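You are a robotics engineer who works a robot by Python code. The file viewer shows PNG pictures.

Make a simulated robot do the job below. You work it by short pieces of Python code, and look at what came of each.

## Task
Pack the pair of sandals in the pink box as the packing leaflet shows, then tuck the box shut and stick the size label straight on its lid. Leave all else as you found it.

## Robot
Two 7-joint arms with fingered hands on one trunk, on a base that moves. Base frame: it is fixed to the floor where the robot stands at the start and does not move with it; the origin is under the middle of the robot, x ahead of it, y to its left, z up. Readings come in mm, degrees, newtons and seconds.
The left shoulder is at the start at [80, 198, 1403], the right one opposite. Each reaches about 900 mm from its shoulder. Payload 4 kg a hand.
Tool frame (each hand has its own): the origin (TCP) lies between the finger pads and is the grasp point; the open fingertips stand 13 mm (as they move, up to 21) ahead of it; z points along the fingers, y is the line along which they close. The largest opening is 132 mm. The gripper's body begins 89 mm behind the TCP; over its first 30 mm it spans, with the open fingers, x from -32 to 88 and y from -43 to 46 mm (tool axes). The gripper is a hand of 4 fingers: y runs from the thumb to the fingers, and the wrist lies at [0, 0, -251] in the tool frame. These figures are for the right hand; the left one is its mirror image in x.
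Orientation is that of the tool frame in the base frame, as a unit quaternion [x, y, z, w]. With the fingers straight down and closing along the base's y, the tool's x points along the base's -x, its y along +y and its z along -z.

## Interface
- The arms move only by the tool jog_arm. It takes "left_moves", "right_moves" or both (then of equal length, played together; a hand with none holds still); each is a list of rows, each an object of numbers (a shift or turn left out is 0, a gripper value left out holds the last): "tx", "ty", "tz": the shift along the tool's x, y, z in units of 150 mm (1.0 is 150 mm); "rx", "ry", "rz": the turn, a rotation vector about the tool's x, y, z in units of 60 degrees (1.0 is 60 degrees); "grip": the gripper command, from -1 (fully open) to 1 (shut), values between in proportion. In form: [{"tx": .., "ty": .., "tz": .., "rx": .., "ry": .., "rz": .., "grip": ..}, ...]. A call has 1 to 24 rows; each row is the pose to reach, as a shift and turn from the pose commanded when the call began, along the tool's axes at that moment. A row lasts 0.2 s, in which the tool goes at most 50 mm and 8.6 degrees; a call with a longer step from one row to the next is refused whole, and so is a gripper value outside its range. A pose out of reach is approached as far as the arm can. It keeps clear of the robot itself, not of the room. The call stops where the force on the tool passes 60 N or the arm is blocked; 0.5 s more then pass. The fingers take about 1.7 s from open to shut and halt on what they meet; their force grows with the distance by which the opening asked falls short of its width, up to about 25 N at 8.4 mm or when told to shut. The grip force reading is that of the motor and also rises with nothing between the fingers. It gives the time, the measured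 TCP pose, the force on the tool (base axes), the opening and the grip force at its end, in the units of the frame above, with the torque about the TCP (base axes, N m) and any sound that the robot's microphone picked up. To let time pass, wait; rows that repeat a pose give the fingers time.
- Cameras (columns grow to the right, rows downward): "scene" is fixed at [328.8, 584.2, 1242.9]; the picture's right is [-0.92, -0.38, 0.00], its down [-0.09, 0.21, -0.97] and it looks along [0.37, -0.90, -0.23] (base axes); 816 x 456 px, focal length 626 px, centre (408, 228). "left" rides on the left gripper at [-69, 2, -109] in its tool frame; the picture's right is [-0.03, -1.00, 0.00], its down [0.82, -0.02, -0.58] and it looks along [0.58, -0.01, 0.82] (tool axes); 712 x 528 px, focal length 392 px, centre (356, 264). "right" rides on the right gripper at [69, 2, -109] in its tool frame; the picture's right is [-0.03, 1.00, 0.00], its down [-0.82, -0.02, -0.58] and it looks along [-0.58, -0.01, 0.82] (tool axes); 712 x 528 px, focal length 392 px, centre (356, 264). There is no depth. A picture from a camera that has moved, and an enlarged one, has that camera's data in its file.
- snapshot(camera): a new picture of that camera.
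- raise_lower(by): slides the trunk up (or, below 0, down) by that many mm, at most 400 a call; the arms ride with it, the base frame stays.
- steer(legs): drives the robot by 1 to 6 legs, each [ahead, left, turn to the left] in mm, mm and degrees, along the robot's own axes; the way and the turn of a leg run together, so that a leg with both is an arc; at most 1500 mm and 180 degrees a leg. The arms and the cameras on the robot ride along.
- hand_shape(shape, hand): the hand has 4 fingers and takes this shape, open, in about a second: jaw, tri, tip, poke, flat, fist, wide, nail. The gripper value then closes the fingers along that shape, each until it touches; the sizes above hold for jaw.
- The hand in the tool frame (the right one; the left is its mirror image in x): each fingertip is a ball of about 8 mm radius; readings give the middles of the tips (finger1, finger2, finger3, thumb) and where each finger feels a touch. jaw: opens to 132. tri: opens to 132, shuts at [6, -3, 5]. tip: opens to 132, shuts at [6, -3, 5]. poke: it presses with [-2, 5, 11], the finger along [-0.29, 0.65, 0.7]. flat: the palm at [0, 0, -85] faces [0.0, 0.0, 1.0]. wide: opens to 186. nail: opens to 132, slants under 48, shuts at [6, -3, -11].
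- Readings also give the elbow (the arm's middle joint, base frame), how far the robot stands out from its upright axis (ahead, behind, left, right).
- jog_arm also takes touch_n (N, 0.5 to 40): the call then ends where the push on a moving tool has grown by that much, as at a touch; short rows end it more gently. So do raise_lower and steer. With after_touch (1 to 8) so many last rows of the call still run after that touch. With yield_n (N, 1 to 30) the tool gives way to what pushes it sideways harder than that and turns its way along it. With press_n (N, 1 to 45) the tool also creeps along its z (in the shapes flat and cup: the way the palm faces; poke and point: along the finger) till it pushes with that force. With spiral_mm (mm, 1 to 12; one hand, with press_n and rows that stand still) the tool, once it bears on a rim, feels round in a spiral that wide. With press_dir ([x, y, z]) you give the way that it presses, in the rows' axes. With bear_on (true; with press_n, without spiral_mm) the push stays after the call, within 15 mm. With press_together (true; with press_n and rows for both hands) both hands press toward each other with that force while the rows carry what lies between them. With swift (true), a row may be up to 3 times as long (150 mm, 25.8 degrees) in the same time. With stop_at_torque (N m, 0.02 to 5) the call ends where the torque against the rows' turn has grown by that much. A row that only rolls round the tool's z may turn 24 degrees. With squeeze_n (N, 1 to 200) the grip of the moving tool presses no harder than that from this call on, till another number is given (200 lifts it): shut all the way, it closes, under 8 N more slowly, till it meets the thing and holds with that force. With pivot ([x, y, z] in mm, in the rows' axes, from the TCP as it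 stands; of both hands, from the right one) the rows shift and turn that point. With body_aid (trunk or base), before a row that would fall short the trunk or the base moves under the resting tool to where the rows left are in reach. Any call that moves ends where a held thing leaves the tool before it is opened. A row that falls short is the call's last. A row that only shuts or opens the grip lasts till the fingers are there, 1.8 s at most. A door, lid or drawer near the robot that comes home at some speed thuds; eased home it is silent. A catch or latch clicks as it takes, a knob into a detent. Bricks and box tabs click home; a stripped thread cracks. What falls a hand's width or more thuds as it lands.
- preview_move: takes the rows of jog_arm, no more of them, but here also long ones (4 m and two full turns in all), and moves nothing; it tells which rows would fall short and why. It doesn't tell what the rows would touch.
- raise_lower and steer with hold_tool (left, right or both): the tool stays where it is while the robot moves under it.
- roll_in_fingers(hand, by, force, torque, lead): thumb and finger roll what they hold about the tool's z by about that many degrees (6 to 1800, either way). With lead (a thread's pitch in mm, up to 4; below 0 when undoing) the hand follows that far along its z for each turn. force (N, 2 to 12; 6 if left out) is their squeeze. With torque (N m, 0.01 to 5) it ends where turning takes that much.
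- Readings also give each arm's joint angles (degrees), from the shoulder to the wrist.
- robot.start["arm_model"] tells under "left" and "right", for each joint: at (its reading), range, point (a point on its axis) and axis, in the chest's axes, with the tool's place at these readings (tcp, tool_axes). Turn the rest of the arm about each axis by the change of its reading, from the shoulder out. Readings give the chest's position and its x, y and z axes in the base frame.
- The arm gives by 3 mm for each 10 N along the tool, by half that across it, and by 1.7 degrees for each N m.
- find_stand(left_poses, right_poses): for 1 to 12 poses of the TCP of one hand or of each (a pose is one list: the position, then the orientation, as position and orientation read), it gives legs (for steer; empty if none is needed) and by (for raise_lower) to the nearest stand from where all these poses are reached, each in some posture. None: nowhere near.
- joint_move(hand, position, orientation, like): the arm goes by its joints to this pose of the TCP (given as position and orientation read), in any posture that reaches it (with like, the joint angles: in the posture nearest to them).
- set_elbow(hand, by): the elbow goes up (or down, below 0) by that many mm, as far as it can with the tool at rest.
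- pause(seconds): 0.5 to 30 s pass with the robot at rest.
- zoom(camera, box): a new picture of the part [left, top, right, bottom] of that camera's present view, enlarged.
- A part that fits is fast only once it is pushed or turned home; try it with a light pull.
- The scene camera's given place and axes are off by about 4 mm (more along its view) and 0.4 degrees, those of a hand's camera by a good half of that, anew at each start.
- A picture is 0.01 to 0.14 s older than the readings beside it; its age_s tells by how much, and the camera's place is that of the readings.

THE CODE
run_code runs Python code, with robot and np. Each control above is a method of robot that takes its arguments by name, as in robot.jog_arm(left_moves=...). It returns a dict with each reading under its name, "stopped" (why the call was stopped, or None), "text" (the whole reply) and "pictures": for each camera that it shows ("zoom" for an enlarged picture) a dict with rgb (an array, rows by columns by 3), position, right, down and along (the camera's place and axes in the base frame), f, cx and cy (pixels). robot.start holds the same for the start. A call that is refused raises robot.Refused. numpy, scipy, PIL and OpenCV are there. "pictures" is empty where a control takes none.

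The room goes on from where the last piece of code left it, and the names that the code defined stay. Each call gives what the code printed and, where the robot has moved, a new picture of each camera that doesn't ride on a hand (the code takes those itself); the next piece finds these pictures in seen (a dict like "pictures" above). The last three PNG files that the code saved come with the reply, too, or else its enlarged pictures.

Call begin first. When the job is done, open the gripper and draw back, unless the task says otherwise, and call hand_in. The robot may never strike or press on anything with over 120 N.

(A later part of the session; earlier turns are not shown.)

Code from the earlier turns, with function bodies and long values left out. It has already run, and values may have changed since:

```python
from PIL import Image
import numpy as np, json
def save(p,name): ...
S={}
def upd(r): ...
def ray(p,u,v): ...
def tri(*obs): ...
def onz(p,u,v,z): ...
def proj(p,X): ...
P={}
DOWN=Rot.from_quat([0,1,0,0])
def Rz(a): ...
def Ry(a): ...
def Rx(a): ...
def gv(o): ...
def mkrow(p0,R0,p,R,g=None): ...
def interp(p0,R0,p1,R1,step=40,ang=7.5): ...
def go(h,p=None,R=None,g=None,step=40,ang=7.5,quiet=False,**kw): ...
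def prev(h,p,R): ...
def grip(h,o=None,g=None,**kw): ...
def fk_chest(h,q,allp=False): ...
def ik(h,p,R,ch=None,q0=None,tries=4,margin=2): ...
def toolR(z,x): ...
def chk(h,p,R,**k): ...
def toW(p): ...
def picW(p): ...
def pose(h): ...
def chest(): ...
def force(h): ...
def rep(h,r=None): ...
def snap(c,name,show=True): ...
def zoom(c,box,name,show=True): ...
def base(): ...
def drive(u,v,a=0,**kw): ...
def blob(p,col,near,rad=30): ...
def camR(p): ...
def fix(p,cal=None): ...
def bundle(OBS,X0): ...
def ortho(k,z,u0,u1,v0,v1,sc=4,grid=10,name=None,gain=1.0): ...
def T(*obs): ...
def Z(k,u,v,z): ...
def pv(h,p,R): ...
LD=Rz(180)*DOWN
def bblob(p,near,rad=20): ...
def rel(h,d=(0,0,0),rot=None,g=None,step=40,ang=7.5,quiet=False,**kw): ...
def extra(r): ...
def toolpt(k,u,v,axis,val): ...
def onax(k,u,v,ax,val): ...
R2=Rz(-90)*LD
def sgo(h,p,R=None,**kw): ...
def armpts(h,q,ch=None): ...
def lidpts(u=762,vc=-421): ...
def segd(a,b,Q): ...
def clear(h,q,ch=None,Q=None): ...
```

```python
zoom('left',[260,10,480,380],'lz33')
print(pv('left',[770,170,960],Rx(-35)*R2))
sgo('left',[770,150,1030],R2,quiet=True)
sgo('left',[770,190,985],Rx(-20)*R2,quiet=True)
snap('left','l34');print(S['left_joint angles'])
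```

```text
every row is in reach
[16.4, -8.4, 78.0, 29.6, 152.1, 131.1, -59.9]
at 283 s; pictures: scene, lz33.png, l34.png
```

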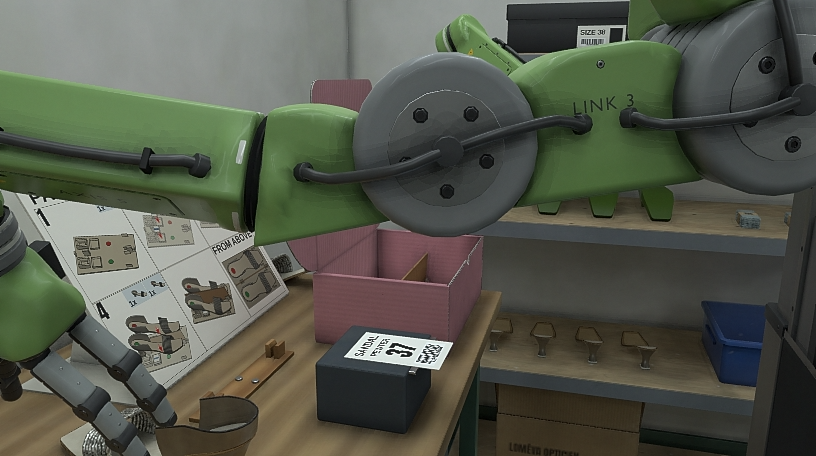

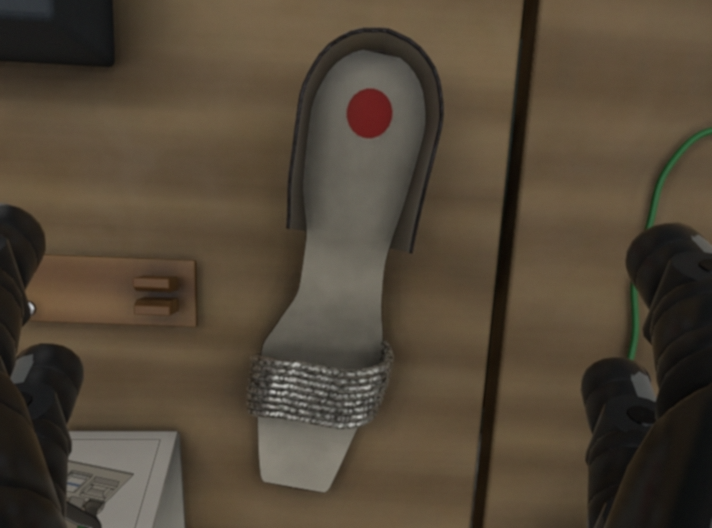

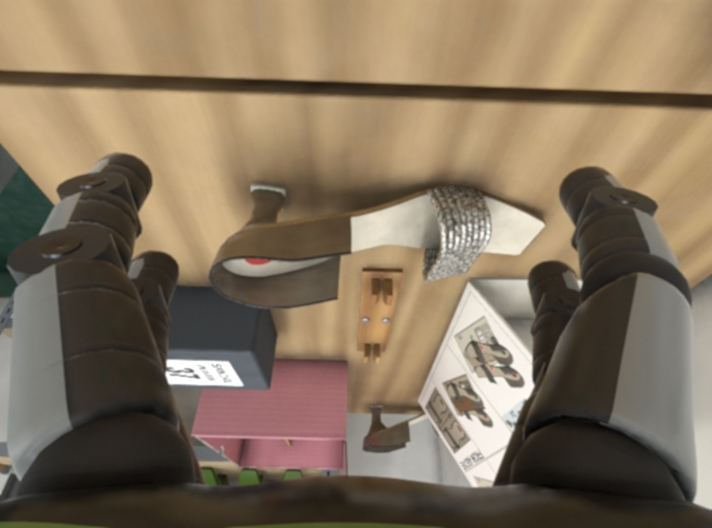

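```python
zoom('left',[200,130,560,360],'lz34')
print('cup front top L',T(('lz33',411,252),('l34',351,253),('sz8',378,365)))
print('cup front top R',T(('lz33',288,229),('l34',338,298),('sz8',522,270)))
print('cup back top',T(('lz33',375,29),('l34',211,272)))
print('toe L',T(('lz33',326,492),('l34',544,225),('sz8',68,400)))
print('toe R',T(('lz33',263,481),('l34',520,254),('sz8',172,340)))
print('dot',T(('lz33',369.5,113),('lc4',377,191),('lc0',404,277)))
print('heel base',Z('l34',250,184,850),Z('l34',286,188,850))
print('heel base l19',Z('l19',357,262,850),Z('l19',398,264,850))
```

```text
cup front top L (array([765.9,  93.3, 917.2]), [1.0, 1.5, 1.0])
cup front top R (array([757.1,  34.5, 917.1]), [1.3, 1.5, 0.3])
cup back top (array([671.9,  70.7, 920.1]), [0.8, 0.8])
toe L (array([920. ,  57.2, 857.9]), [1.4, 2.3, 1.4])
toe R (array([914.7,  16.9, 857.6]), [0.8, 1.3, 0.8])
dot (array([703.4,  70.7, 904.7]), [0.2, 0.8, 0.8])
heel base [688.   84.3 850. ] [714.4  81.2 850. ]
heel base l19 [689.2  60.6 850. ] [690.1  84.1 850. ]
at 283 s; pictures: lz34.png
```

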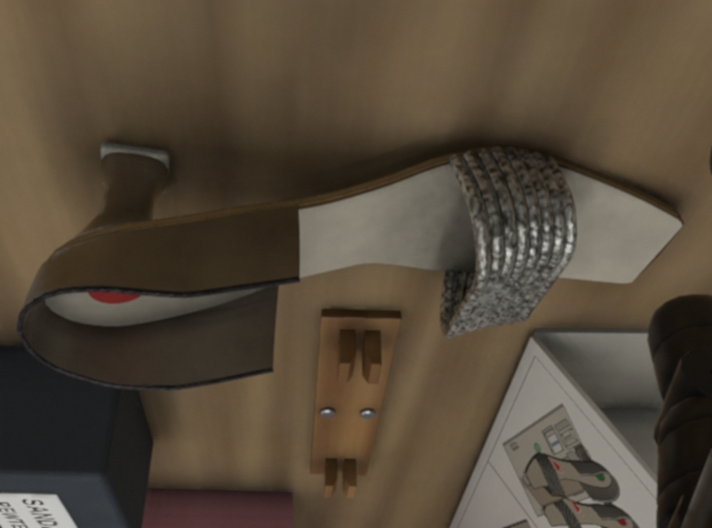

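```python
def curve3(k1,c1,k2,c2,zs=np.arange(852,930,.25)):
    c2=np.array(c2,float);t=np.linspace(0,len(c2)-1,200);C2=np.c_[np.interp(t,range(len(c2)),c2[:,0]),np.interp(t,range(len(c2)),c2[:,1])];out=[]
    p2=fix(P[k2])
    for u,v in c1:
        Xs=[Z(k1,u,v,z) for z in zs];d=[np.linalg.norm(C2-proj(p2,x),axis=1).min() for x in Xs]
        i=[j for j in range(1,len(d)-1) if d[j]<=d[j-1] and d[j]<=d[j+1] and d[j]<2.5]
        out.append([Xs[j].round(1).tolist() for j in i][:3])
    return out
for nm,a,b in[('rear',[(270,358),(290,361),(320,366),(350,370),(370,367),(385,358)],[(452,157),(463,190),(474,225),(476,250),(472,280),(462,305),(447,335)]),('front',[(265,417),(290,421),(320,425),(345,427),(365,423),(380,403)],[(552,160),(568,185),(576,215),(574,245),(560,275),(540,302),(525,320)])]:
    print(nm)
    for o in curve3('lz33',a,'lz34',b):print('  ',o)
sgo('left',[860,150,1000],Rx(-10)*R2,quiet=True)
sgo('left',[850,60,990],Rz(-9)*R2)
snap('left','l35');zoom('left',[230,60,490,260],'lz35')
```

```text
rear
   [[827.3, 23.7, 890.2], [827.2, 23.8, 890.8], [827.0, 23.8, 891.2]]
   [[828.9, 34.6, 888.8], [828.8, 34.6, 889.2], [828.7, 34.6, 889.8]]
   [[835.7, 50.9, 870.0], [835.5, 50.9, 870.5], [835.4, 50.9, 871.0]]
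   []
   []
   [[825.1, 86.6, 890.0], [818.7, 83.5, 918.8]]
front
   [[866.6, 19.6, 874.8]]
   [[868.3, 34.4, 875.5], [868.1, 34.4, 876.0], [867.9, 34.4, 876.5]]
   [[877.5, 52.0, 854.8], [877.3, 52.0, 855.2], [877.2, 52.0, 855.8]]
   []
   [[863.7, 77.7, 887.8], [863.5, 77.6, 888.2]]
   [[859.3, 88.1, 862.8], [841.5, 82.1, 920.5]]
left pos [849.   60.9 989.7] z [0.008, 0.009, -1.0] y [-0.989, 0.15, -0.007] F [-0.5 -1.1  0.2] M [0.0, 0.01, 0.01] open 131.4 gf 0.1 stop None
at 285 s; pictures: scene, l35.png, lz35.png
```

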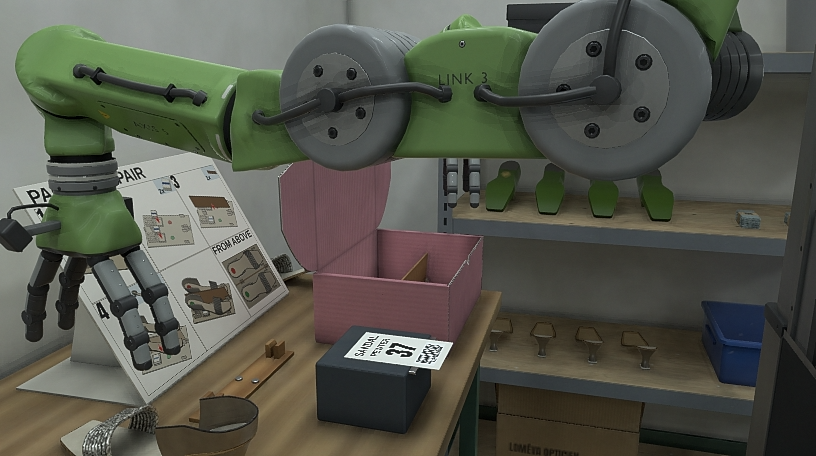

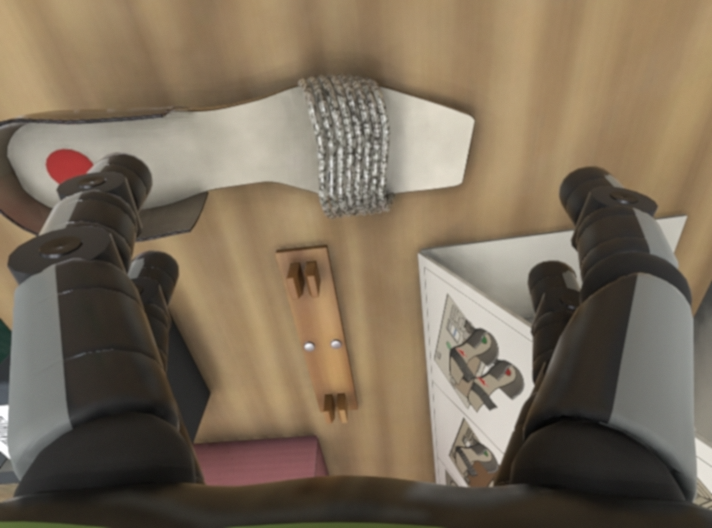

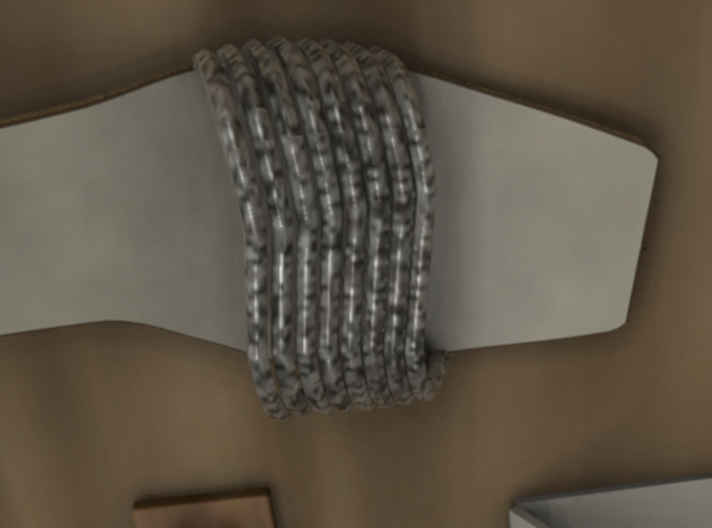

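```python
re35=[(196,60),(212,105),(232,165),(243,215),(246,290),(249,355),(254,390)];fe35=[(412,70),(428,125),(436,190),(431,270),(427,345)]
re33=[(252,360),(270,358),(290,361),(320,366),(350,370),(370,367),(385,358),(392,347)];fe33=[(250,412),(265,417),(290,421),(320,425),(345,427),(365,423),(380,403),(390,378)]
re8=[(232,455),(230,420),(236,385),(258,355),(295,325),(330,303),(355,295),(378,310),(385,345)];fe8=[(140,455),(139,420),(148,385),(180,360),(230,330),(280,303)]
for nm,a,b,c in[('rear',re35,re33,re8),('front',fe35,fe33,fe8)]:
    print(nm)
    for o,o2 in zip(curve3('lz35',a,'lz33',b),curve3('lz35',a,'sz8',c)):print('  ',o[:1],o2[:2])
```

```text
rear
   [[822.4, 92.5, 871.2]] [[823.1, 93.2, 876.2], [823.2, 93.3, 876.8]]
   [[826.1, 86.6, 886.5]] [[826.5, 87.2, 889.2]]
   [[829.2, 77.4, 896.0]] [[829.0, 77.1, 894.8]]
   [[829.9, 68.7, 899.0]] [[829.6, 67.9, 896.5]]
   [[828.2, 54.6, 901.5]] [[827.8, 53.5, 898.5]]
   [[826.3, 40.7, 901.5]] [[825.8, 39.2, 898.0]]
   [[825.8, 32.1, 900.2]] [[822.7, 22.5, 880.5], [822.8, 22.7, 881.0]]
front
   [[866.0, 83.6, 863.2]] [[865.7, 85.0, 870.2], [865.7, 85.1, 870.8]]
   [[867.7, 75.8, 878.2]] [[867.5, 77.0, 883.2]]
   [[868.1, 63.9, 882.5]] [[868.1, 64.2, 883.5]]
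   [[865.6, 48.6, 886.8]] [[865.8, 47.5, 883.8]]
   [[863.4, 32.3, 888.2]] [[863.6, 29.9, 883.0]]
at 285 s; pictures: none, as the robot has not moved
```

```python
Rp=Ry(-45)*DOWN
sgo('right',[620,-500,1070],Ry(-15)*DOWN,quiet=True,g=1.0)
sgo('right',[720,-430,1130],Rp,quiet=True)
snap('right','r12');snap('scene','s12',0)
r=rel('right',(45,0,0),step=3,touch_n=1.5)
```

```text
right pos [ 765.  -430.7 1130. ] z [0.707, -0.001, -0.707] y [-0.003, 1.0, -0.004] F [-0.  -1.2  0. ] M [-0.02, -0.01, -0.01] open 0.0 gf 24.5 stop None
at 294 s; pictures: scene, r12.png
```

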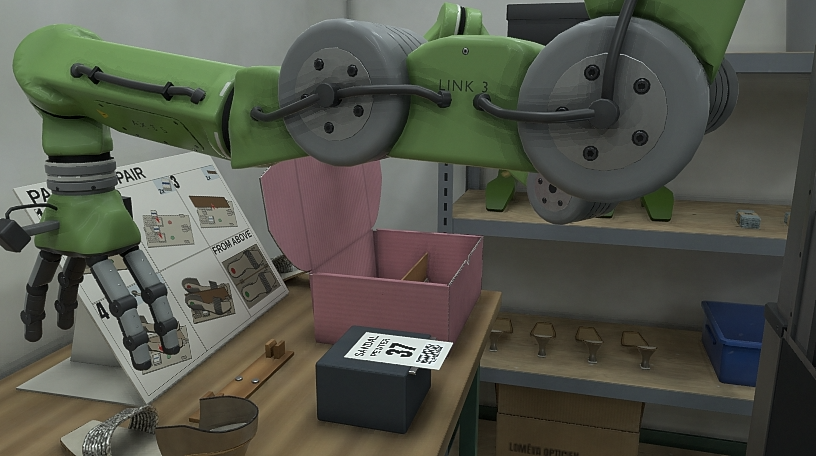

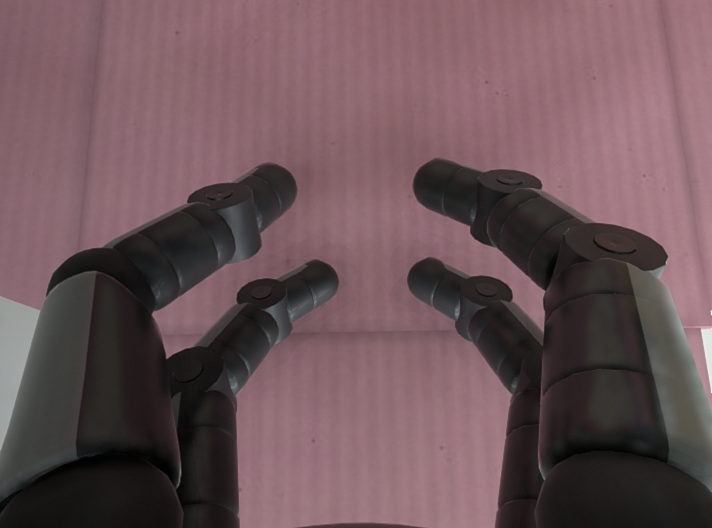

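```python
zoom('scene',[240,130,500,360],'sz9',0)
sgo('right',[700,-450,1120],Rp,quiet=True)
sgo('right',[560,-640,1050],DOWN,quiet=True,g=gv(30))
robot.pause(seconds=2)
zoom('scene',[240,130,500,360],'sz10',0)
Image.fromarray(np.vstack([P['sz9']['rgb'],P['sz10']['rgb']])).save('a.png')
```

```text
at 299 s; pictures: scene, a.png
```

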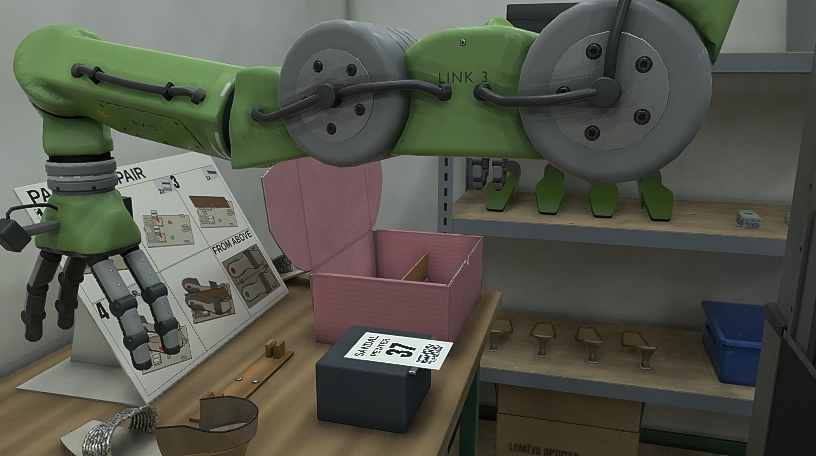

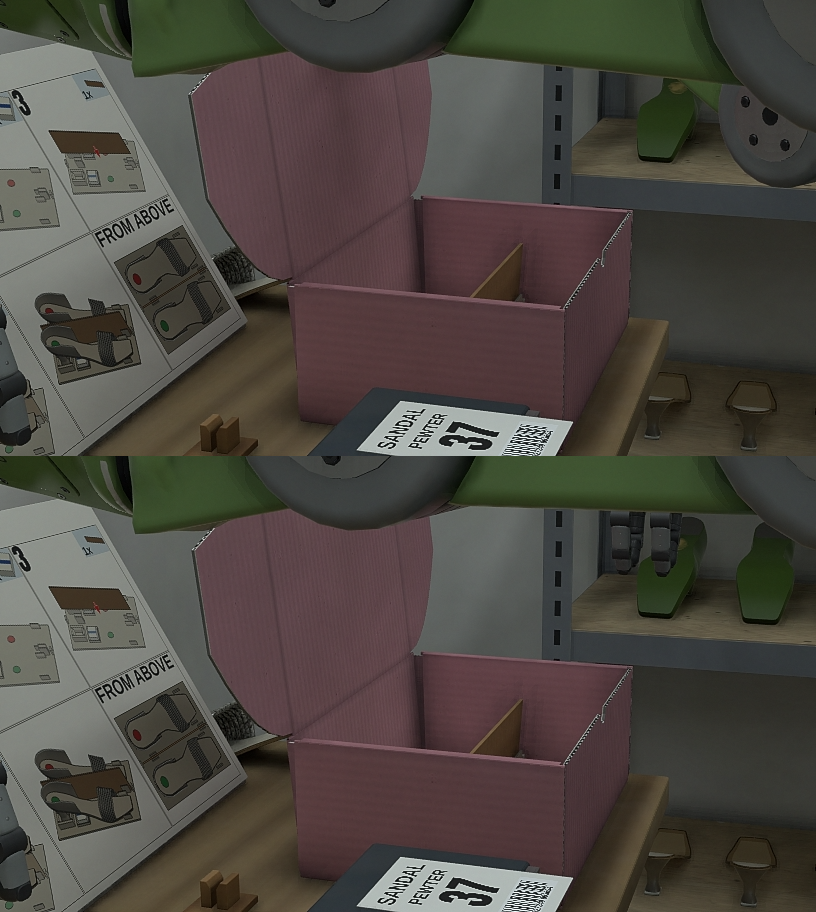

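```python
zoom('scene',[285,250,385,350],'sz11');zoom('scene',[350,210,420,290],'sz12')
```

```text
at 299 s; pictures: sz11.png, sz12.png
```

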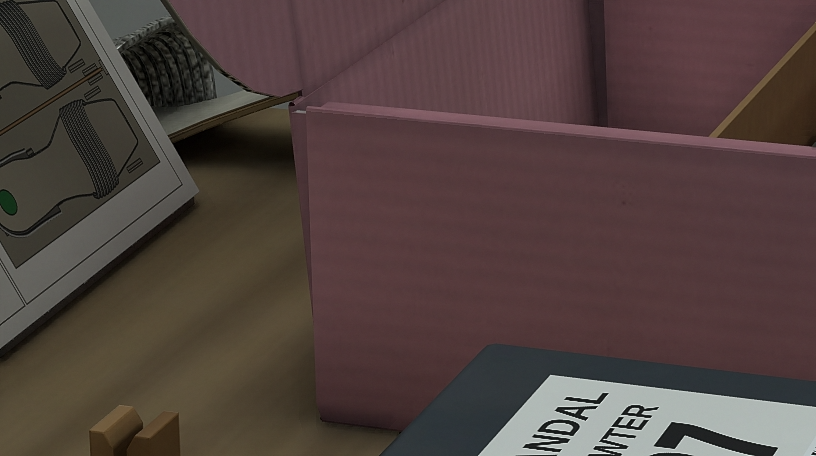

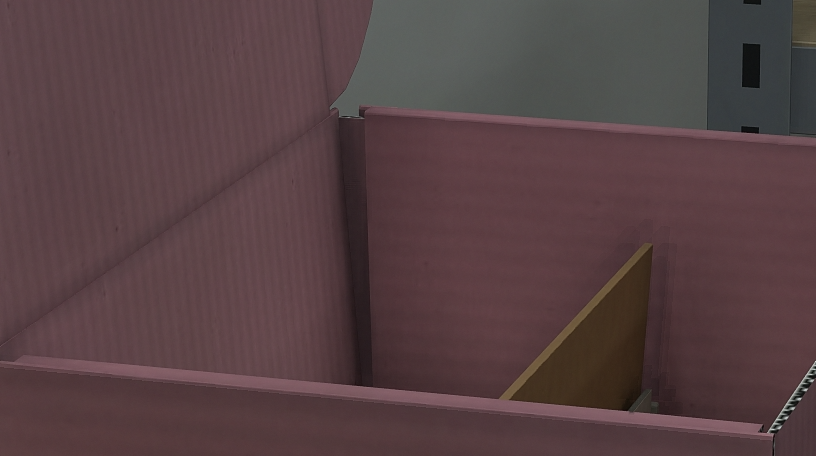

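```python
sgo('left',[800,70,1020],R2,g=gv(58),quiet=True)
sgo('left',[800,70,1020],LD,quiet=True)
Rs=Rz(-7)*Ry(18)*Rz(90)*LD
zt=Rs.apply([0,0,1]);ballc=np.array([846.7,50,890.]);tg=ballc-5*zt
print(zt,tg)
c,C=chest()
for dz in(0,-60,-120):chk('left',tg,Rs,ch=(c+[0,0,dz],C),tries=1)
sgo('left',[820,60,1020],Rz(80)*LD,quiet=True)
print(pv('left',tg-60*zt,Rs));print(pv('left',tg,Rs));print(S['left_joint angles'],c)
```

```text
[-0.3  0.  -1. ] [848.2  49.8 894.8]
left [848.2  49.8 894.8] err 7.8 [-10.1  65.9 -12.1  18.8 146.7 107.7 148.8]
left [848.2  49.8 894.8] err 0.0 [-10.1  54.6   6.1  24.7 134.3 129.8 136.6]
left [848.2  49.8 894.8] err 0.0 [-10.1  49.   17.   30.1 118.3 151.3 120.8]
left hand would fall short: row 1 (row 1: the arm is stretched; short by 4.0 mm and 1.0 degrees; the last pose is in reach with the trunk moved by -50.0 mm; with body_aid the robot looks for a place from which the rows are in reach)
left hand would fall short: row 1 (row 1: the arm is stretched; short by 9.0 mm and 1.0 degrees; the last pose is in reach with the trunk moved by -50.0 mm; with body_aid the robot looks for a place from which the rows are in reach)
[-10.1, 14.9, 41.9, 57.8, 116.4, 152.3, 116.7] [ 253.7  -48.6 1403. ]
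at 307 s; pictures: scene
```

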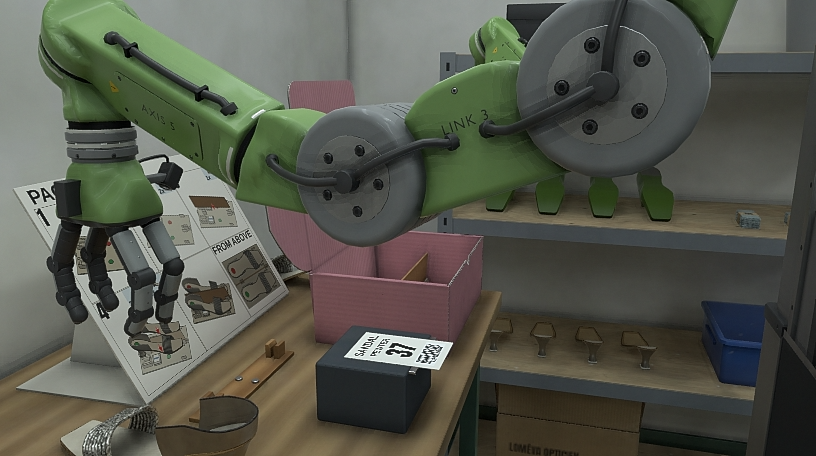

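```python
r=upd(robot.raise_lower(by=-60));extra(r)
sgo('left',tg-60*zt,Rs,quiet=True)
sgo('left',tg-25*zt,Rs,step=10,touch_n=3)
snap('left','l36');zoom('scene',[40,340,240,456],'sz13')
```

```text
left pos [855.   50.7 918.8] z [-0.304, 0.032, -0.952] y [0.945, -0.116, -0.306] F [ 0.9 -0.   0.1] M [0.0, 0.01, 0.02] open 57.7 gf 0.0 stop None
at 312 s; pictures: scene, l36.png, sz13.png
```

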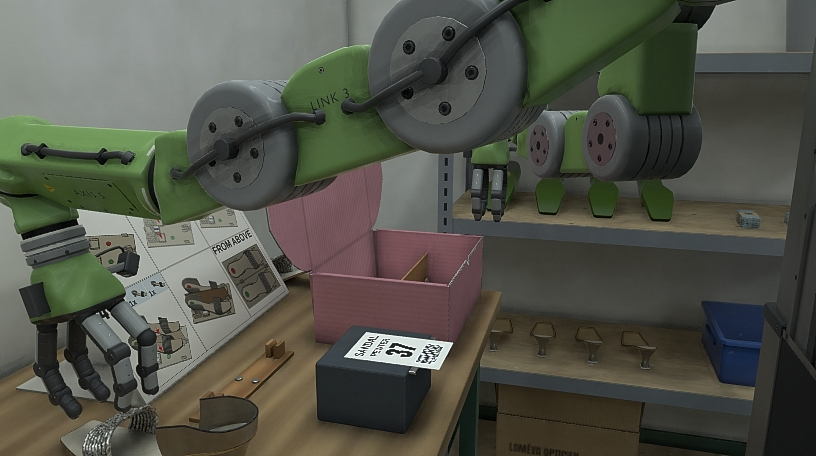

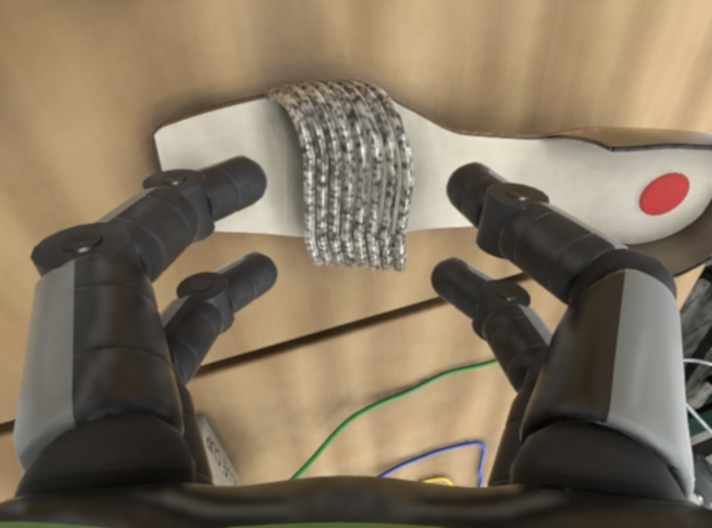

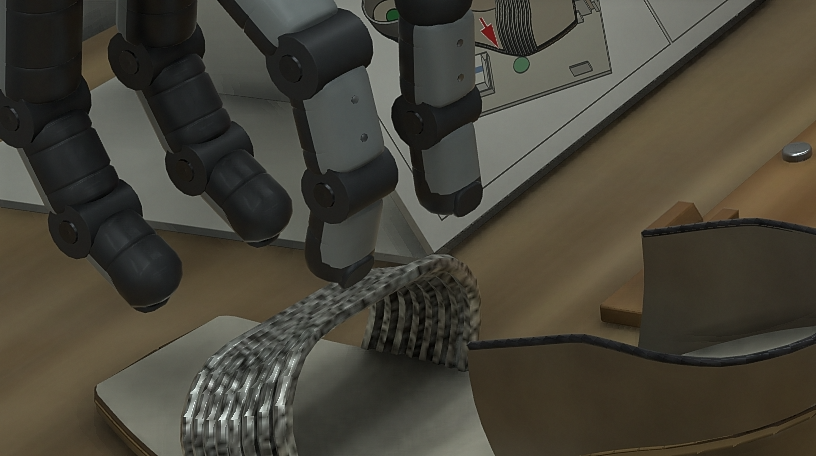

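```python
sgo('left',tg,Rs,step=5,touch_n=3)
grip('left',47)
snap('left','l36');zoom('scene',[40,370,200,456],'sz13');print(S['left_fingertips'])
```

```text
left pos [848.9  47.7 893.9] z [-0.301, 0.032, -0.953] y [0.946, -0.117, -0.303] F [-0.6  0.4  0. ] M [0.01, -0.02, -0.03] open 57.7 gf 0.1 stop None
left pos [849.  48. 894.] z [-0.301, 0.032, -0.953] y [0.946, -0.117, -0.303] F [-0.  -1.2 -0.2] M [0.01, -0.04, -0.03] open 46.0 gf 0.1 stop None
[[-17.6, 32.0, 5.9], [17.9, 30.7, 5.3], [17.9, -32.5, 5.4], [-18.5, -32.4, 5.1]]
at 314 s; pictures: scene, l36.png, sz13.png
```

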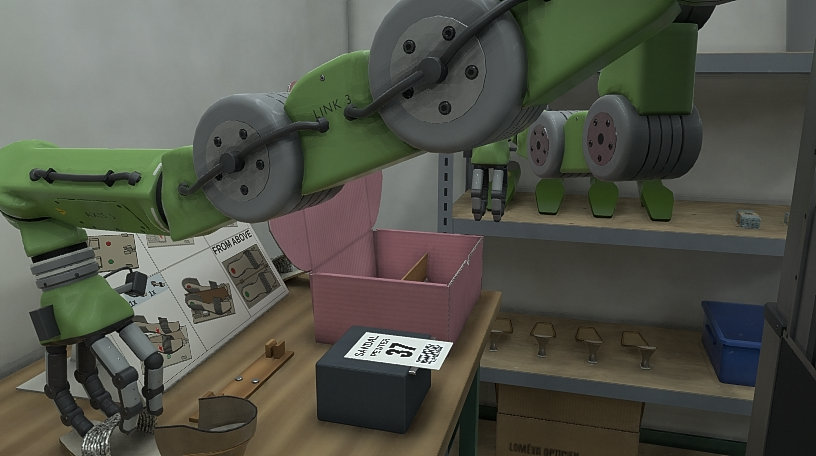

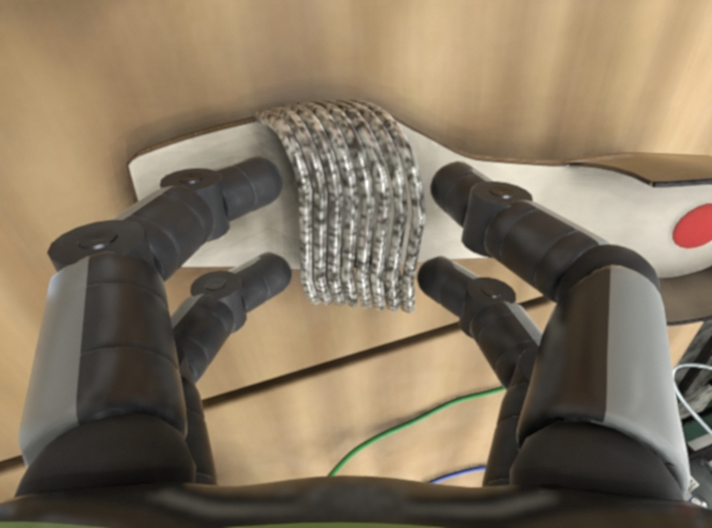

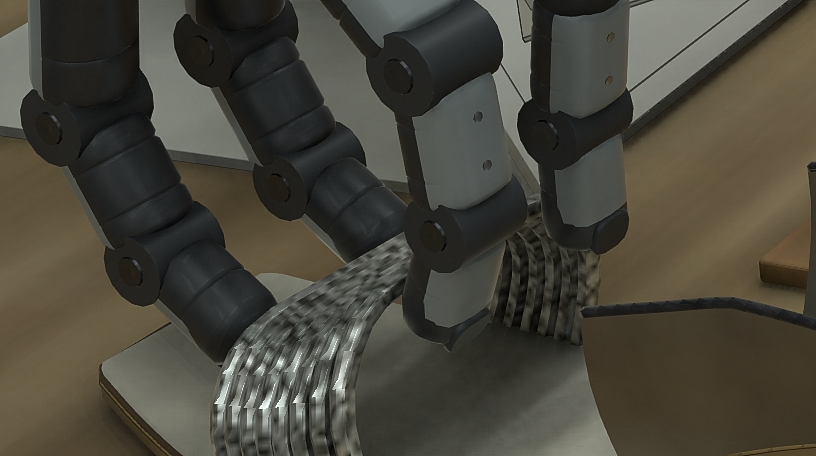

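```python
rel('left',Rs.apply([0,-1.5,0]),quiet=True)
grip('left',36,squeeze_n=8);print(S['left_fingertips'])
grip('left',20,squeeze_n=200);print(S['left_fingertips'])
snap('left','l37')
```

```text
> left_touch: [[-19.4, 18.8, 3.2], [19.3, 20.5, 2.5], [20.1, -22.2, -0.2], [-17.4, -20.4, 3.2]]
left pos [848.   46.4 894.6] z [-0.3, 0.033, -0.953] y [0.946, -0.116, -0.302] F [ 0.4 -0.   0.4] M [-0.03, -0.04, 0.04] open 37.1 gf 3.3 stop None
[[-17.8, 25.3, 4.5], [17.7, 25.8, 4.5], [17.3, -24.6, 4.7], [-19.1, -25.5, 4.8]]
   > left_touch: [[-21.4, 20.5, -23.6], [18.9, 22.8, -24.2], -, [-18.3, -17.0, -21.4]]
left pos [848.2  46.6 895. ] z [-0.301, 0.032, -0.953] y [0.946, -0.117, -0.303] F [0.4 0.4 0.1] M [0.0, 0.02, 0.0] open 13.9 gf 11.9 stop None
[[-17.1, 2.4, -0.7], [18.4, 6.2, 0.0], [18.3, -5.3, -1.4], [-19.1, -7.3, 1.0]]
at 317 s; pictures: scene, l37.png
```

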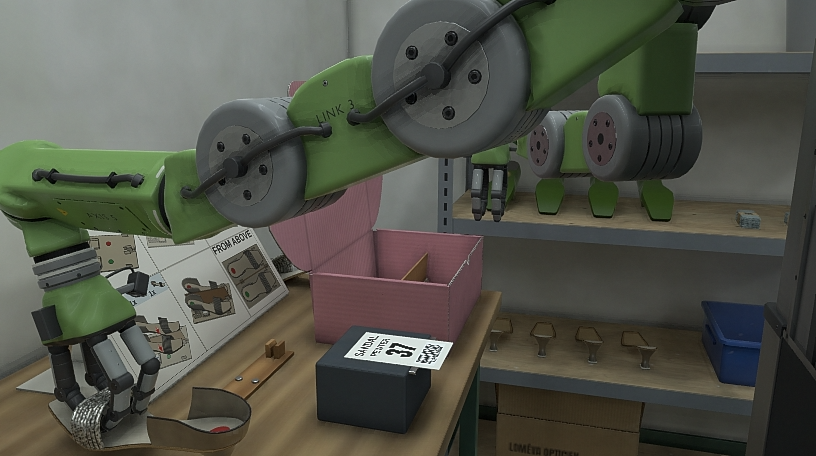

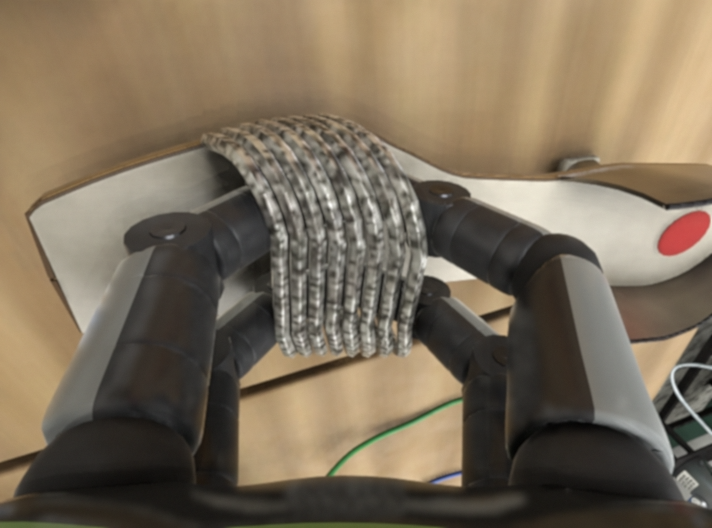

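```python
grip('left',10);print(S['left_fingertips'])
snap('left','l37',0)
rel('left',(0,0,15),step=3);print(S['left_fingertips'])
snap('left','l38',0)
Image.fromarray(np.hstack([P['l37']['rgb'],P['l38']['rgb']])).save('a.png')
r=upd(robot.pause(seconds=1.5));print(r['text'].split('left_mean force')[1][:40])
```

```text
> left_touch: [[-20.4, 23.1, -22.7], [18.2, 22.6, -23.3], -, [-18.2, -16.0, -21.3]]
left pos [847.9  46.6 894.6] z [-0.301, 0.032, -0.953] y [0.945, -0.12, -0.303] F [-0.1  0.7 -0.6] M [0.01, -0.0, -0.03] open 7.0 gf 2.2 stop None
[[-18.6, 8.3, 4.1], [18.1, 7.4, 4.1], [17.9, -6.7, 3.2], [-19.2, -8.8, 3.7]]
   > left_touch: [[-20.8, 24.3, -22.5], [16.9, 23.9, -21.9], -, [-16.6, -15.4, -17.2]]
left pos [849.   47.5 909.7] z [-0.303, 0.033, -0.952] y [0.945, -0.116, -0.305] F [ 0.3  0.9 -0.9] M [-0.0, -0.02, 0.01] open 6.7 gf 0.6 stop None
[[-17.6, 9.7, 5.2], [18.3, 11.2, 4.8], [18.8, -10.2, 5.0], [-19.1, -11.3, 5.3]]
: [-0.04, -0.13, -1.32]
left_moment: [0.
at 321 s; pictures: scene, a.png
```

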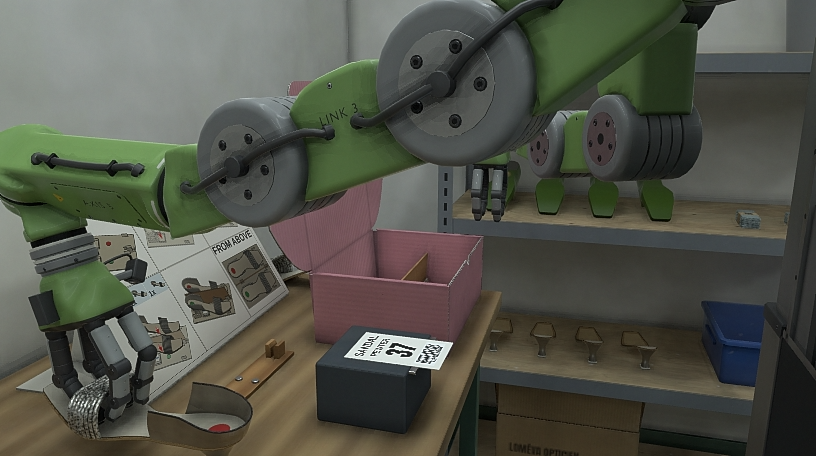

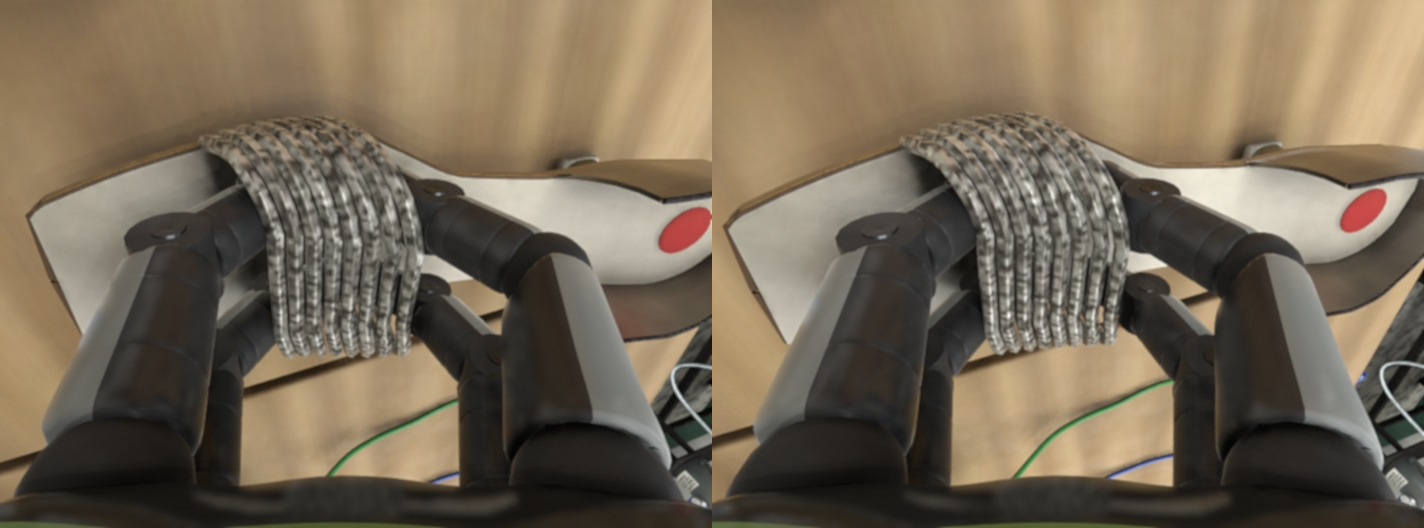

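```python
grip('left',g=1.0);print(S['left_fingertips'])
snap('left','l37',0)
rel('left',(0,0,20),step=3);print(S['left_fingertips'])
snap('left','l38',0)
Image.fromarray(np.hstack([P['l37']['rgb'],P['l38']['rgb']])).save('a.png')
r=upd(robot.pause(seconds=1.5));print(r['text'].split('left_mean force')[1][:40],S['left_moment'])
zoom('scene',[20,340,280,456],'sz13')
```

```text
> left_touch: [[-20.8, 23.6, -28.1], [18.4, 23.4, -28.0], -, [-18.0, -15.3, -21.0]]
left pos [848.9  47.4 909.5] z [-0.303, 0.033, -0.952] y [0.945, -0.116, -0.305] F [ 0.1 -0.  -1.4] M [0.01, 0.01, 0.01] open 4.7 gf 25.3 stop None
[[-17.6, 2.5, 1.7], [19.0, 4.6, 2.8], [18.2, -3.6, 2.2], [-18.6, -6.3, 3.0]]
   > left_touch: [-, [19.2, 24.7, -29.6], -, [-16.5, -12.8, -21.1]]
left pos [848.   48.3 929.2] z [-0.302, 0.032, -0.953] y [0.945, -0.119, -0.303] F [-0.2  0.6 -0.8] M [0.02, 0.02, 0.0] open 4.7 gf 25.1 stop None
[[-18.0, 3.2, 2.0], [19.0, 4.6, 2.8], [18.2, -3.6, 2.2], [-18.6, -6.3, 3.0]]
: [-0.09, 0.2, -1.35]
left_moment: [0.04 [0.04, -0.04, -0.03]
at 325 s; pictures: scene, a.png, sz13.png
```

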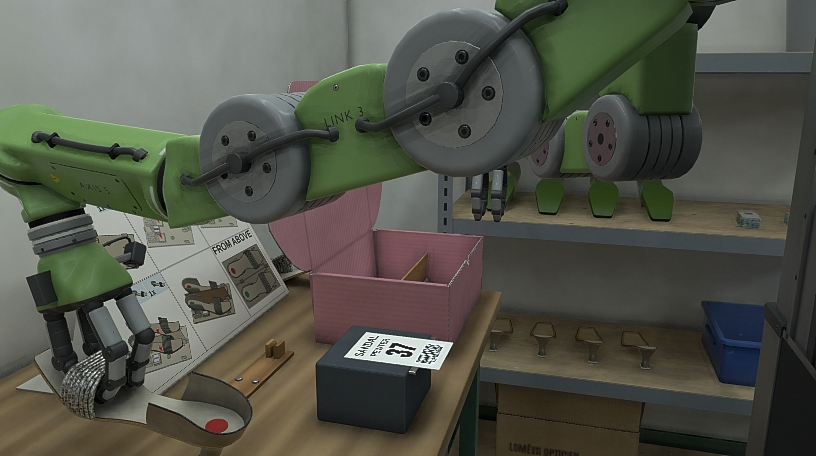

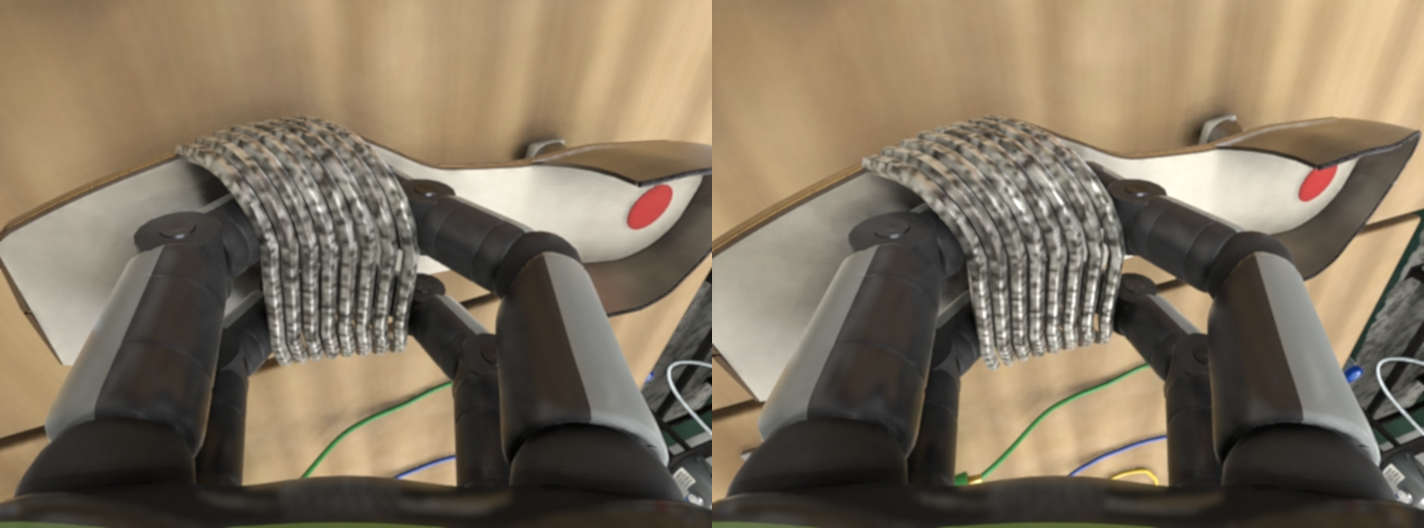

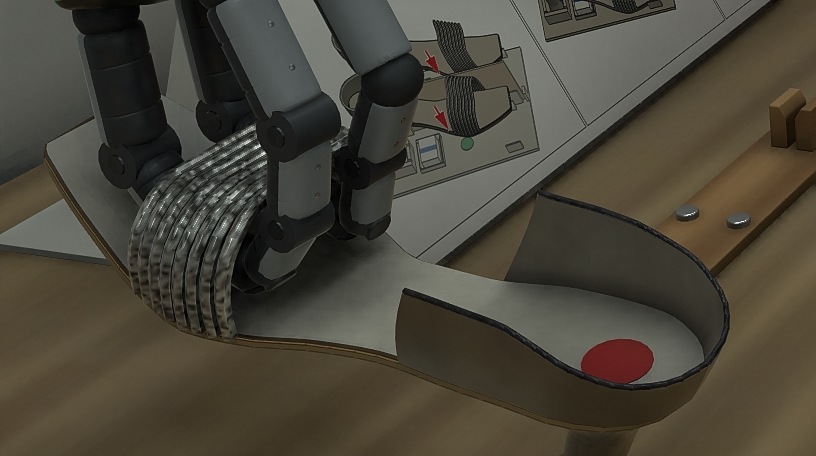

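```python
rel('left',(3,0,-35),step=4,touch_n=4)
for o in(12,20,28,36,44,56):
    upd(robot.jog_arm(left_moves=[{'grip':gv(o)}]))
rep('left');print(S['left_fingertips'])
snap('left','l38')
```

```text
> left_touch: [[-19.3, 26.1, -34.8], -, -, -]
   > stopped in row 4 (left hand): the held thing left the tool; the commanded pose is now the measured one
left pos [848.7  48.3 923.1] z [-0.304, 0.032, -0.952] y [0.945, -0.116, -0.306] F [ 0.4  0.6 -0.1] M [0.04, 0.05, -0.02] open 4.1 gf 25.3 stop stopped in row 4 (left hand): the held thing left the tool; the commanded pose is now the measured one
left pos [848.9  48.4 923. ] z [-0.304, 0.032, -0.952] y [0.945, -0.116, -0.306] F [ 0.8  0.1 -1. ] M [-0.01, 0.02, 0.04] open 56.0 gf 0.0 stop None
[[-17.3, 37.9, 4.7], [18.1, 36.0, 5.8], [18.1, -35.2, 4.6], [-18.8, -35.6, 5.8]]
at 331 s; pictures: scene, l38.png
```

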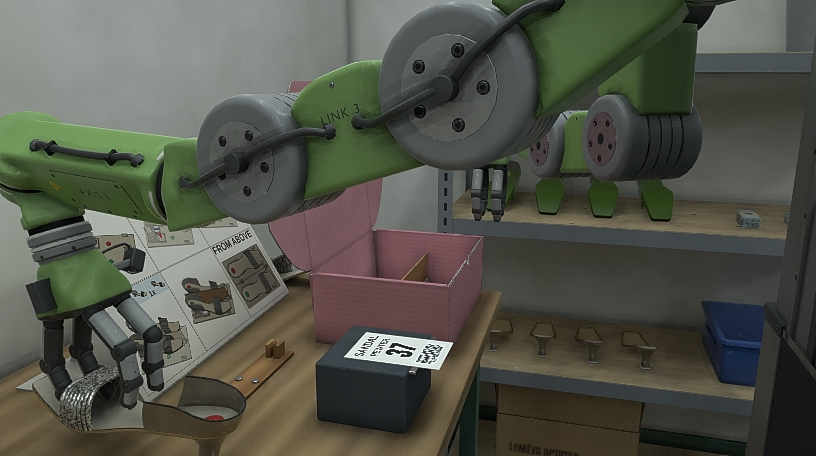

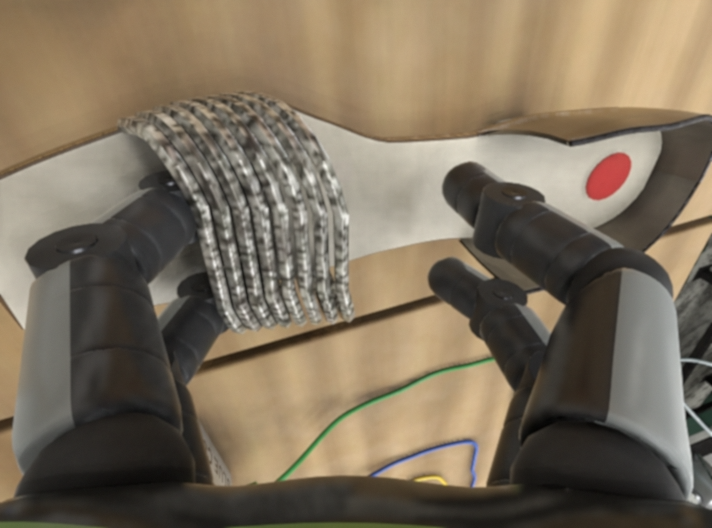

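```python
rel('left',(8,-1,-22),step=2)
snap('left','l38',0);zoom('scene',[20,340,280,456],'sz13',0)
rel('left',(14,-2,-6),step=1.5)
snap('left','l39',0);zoom('scene',[20,340,280,456],'sz14',0)
Image.fromarray(np.hstack([P['l38']['rgb'],P['l39']['rgb']])).save('a.png')
Image.fromarray(np.hstack([P['sz13']['rgb'],P['sz14']['rgb']])).save('b.png')
```

```text
> left_touch: [[-17.9, 42.1, -17.6], -, -, -]
left pos [857.7  46.7 900.9] z [-0.304, 0.032, -0.952] y [0.945, -0.116, -0.306] F [ 1.  -0.3 -0.2] M [-0.02, 0.04, 0.0] open 55.6 gf 0.0 stop None
   > left_touch: [[-18.4, 38.5, -10.0], -, -, -]
   > left hand out of reach, approached as far as the arm can: row 6 (row 6: the arm is stretched; short by 3.0 mm and 0.0 degrees)
left pos [862.5  46.5 898.6] z [-0.301, 0.035, -0.953] y [0.946, -0.118, -0.303] F [ 0.3 -0.  -1. ] M [0.0, 0.03, 0.0] open 55.5 gf 0.0 stop None
at 335 s; pictures: scene, a.png, b.png
```

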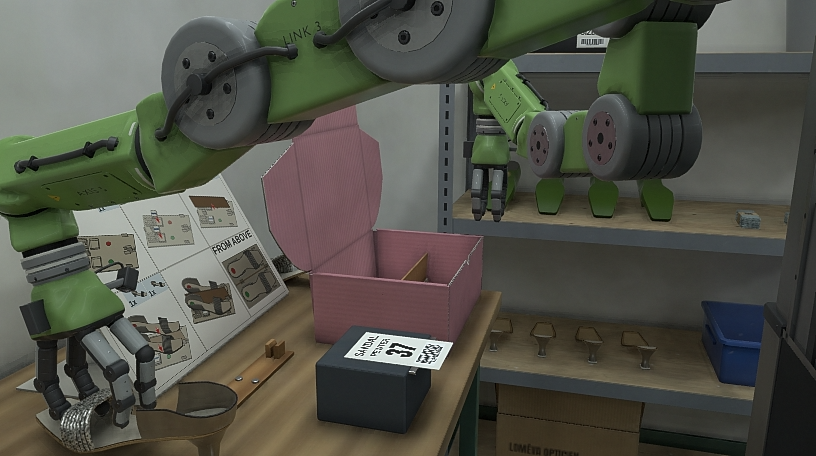

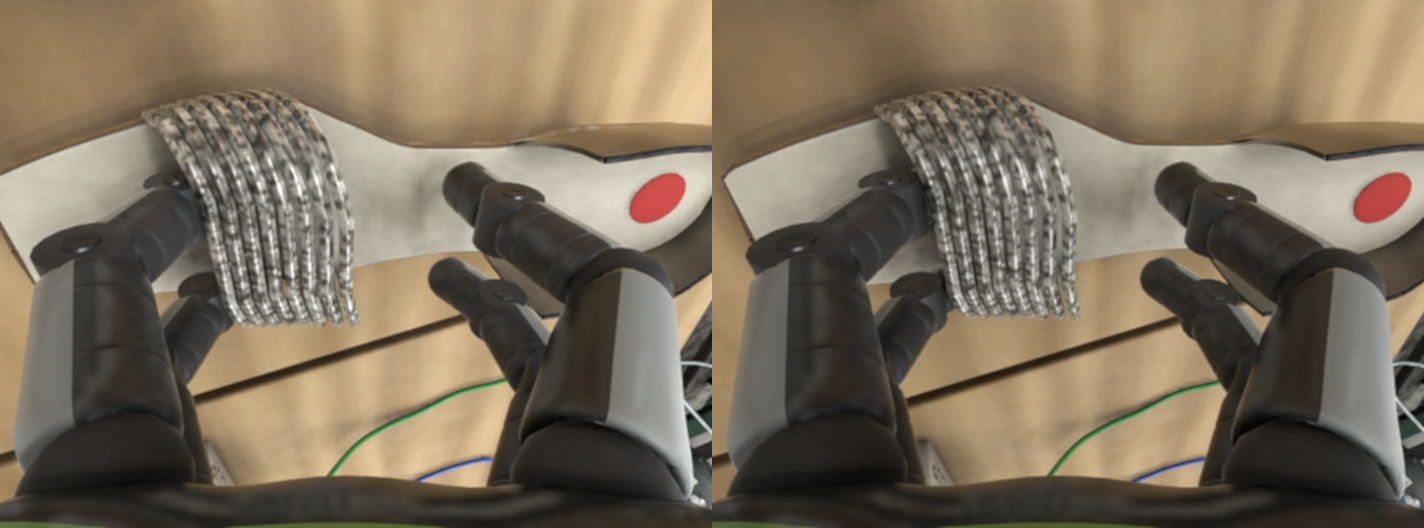

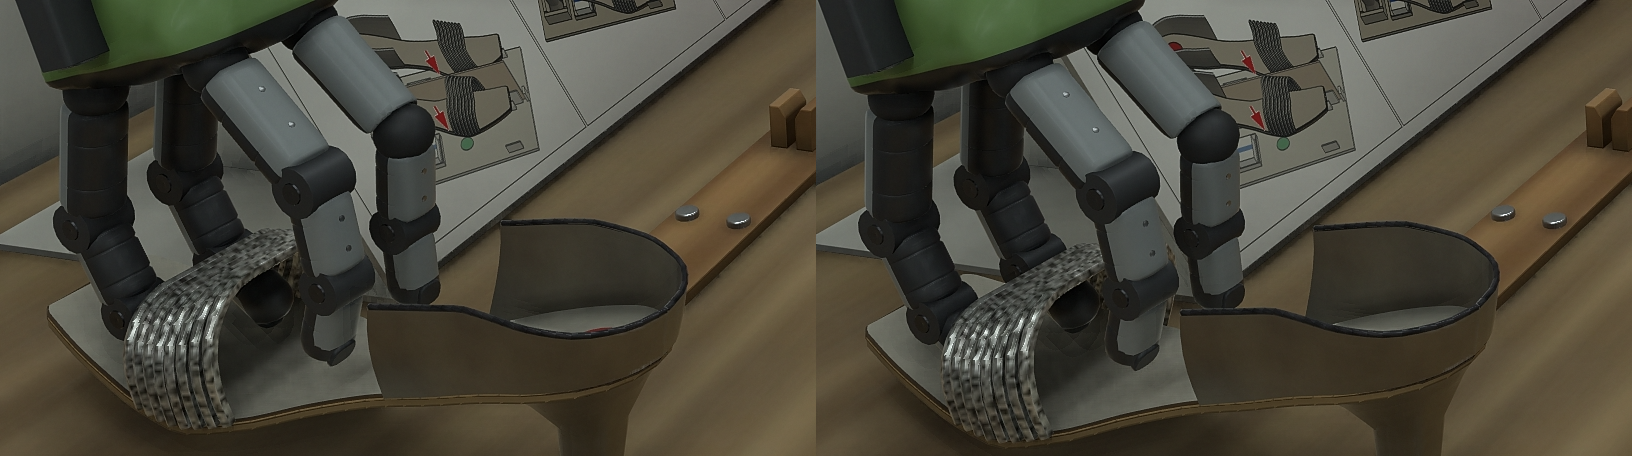

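```python
r=upd(robot.raise_lower(by=-6,touch_n=4));extra(r)
rot=Rz(-7)*Ry(-7)*Rz(7)
p,R=pose('left');print(pv('left',p+[20,-2.5,-3],rot*R))
rel('left',(20,-2.5,-3),rot=rot,step=1.5)
snap('left','l39');zoom('scene',[20,340,280,456],'sz14')
```

```text
> left_touch: [[-18.0, 38.3, -9.3], [18.5, 37.4, -8.1], -, -]
every row is in reach
left pos [882.8  43.6 890.3] z [-0.184, 0.018, -0.983] y [0.975, -0.121, -0.184] F [ 0.1 -0.3 -0.6] M [0.0, 0.0, 0.02] open 55.4 gf 0.0 stop None
at 339 s; pictures: scene, l39.png, sz14.png
```

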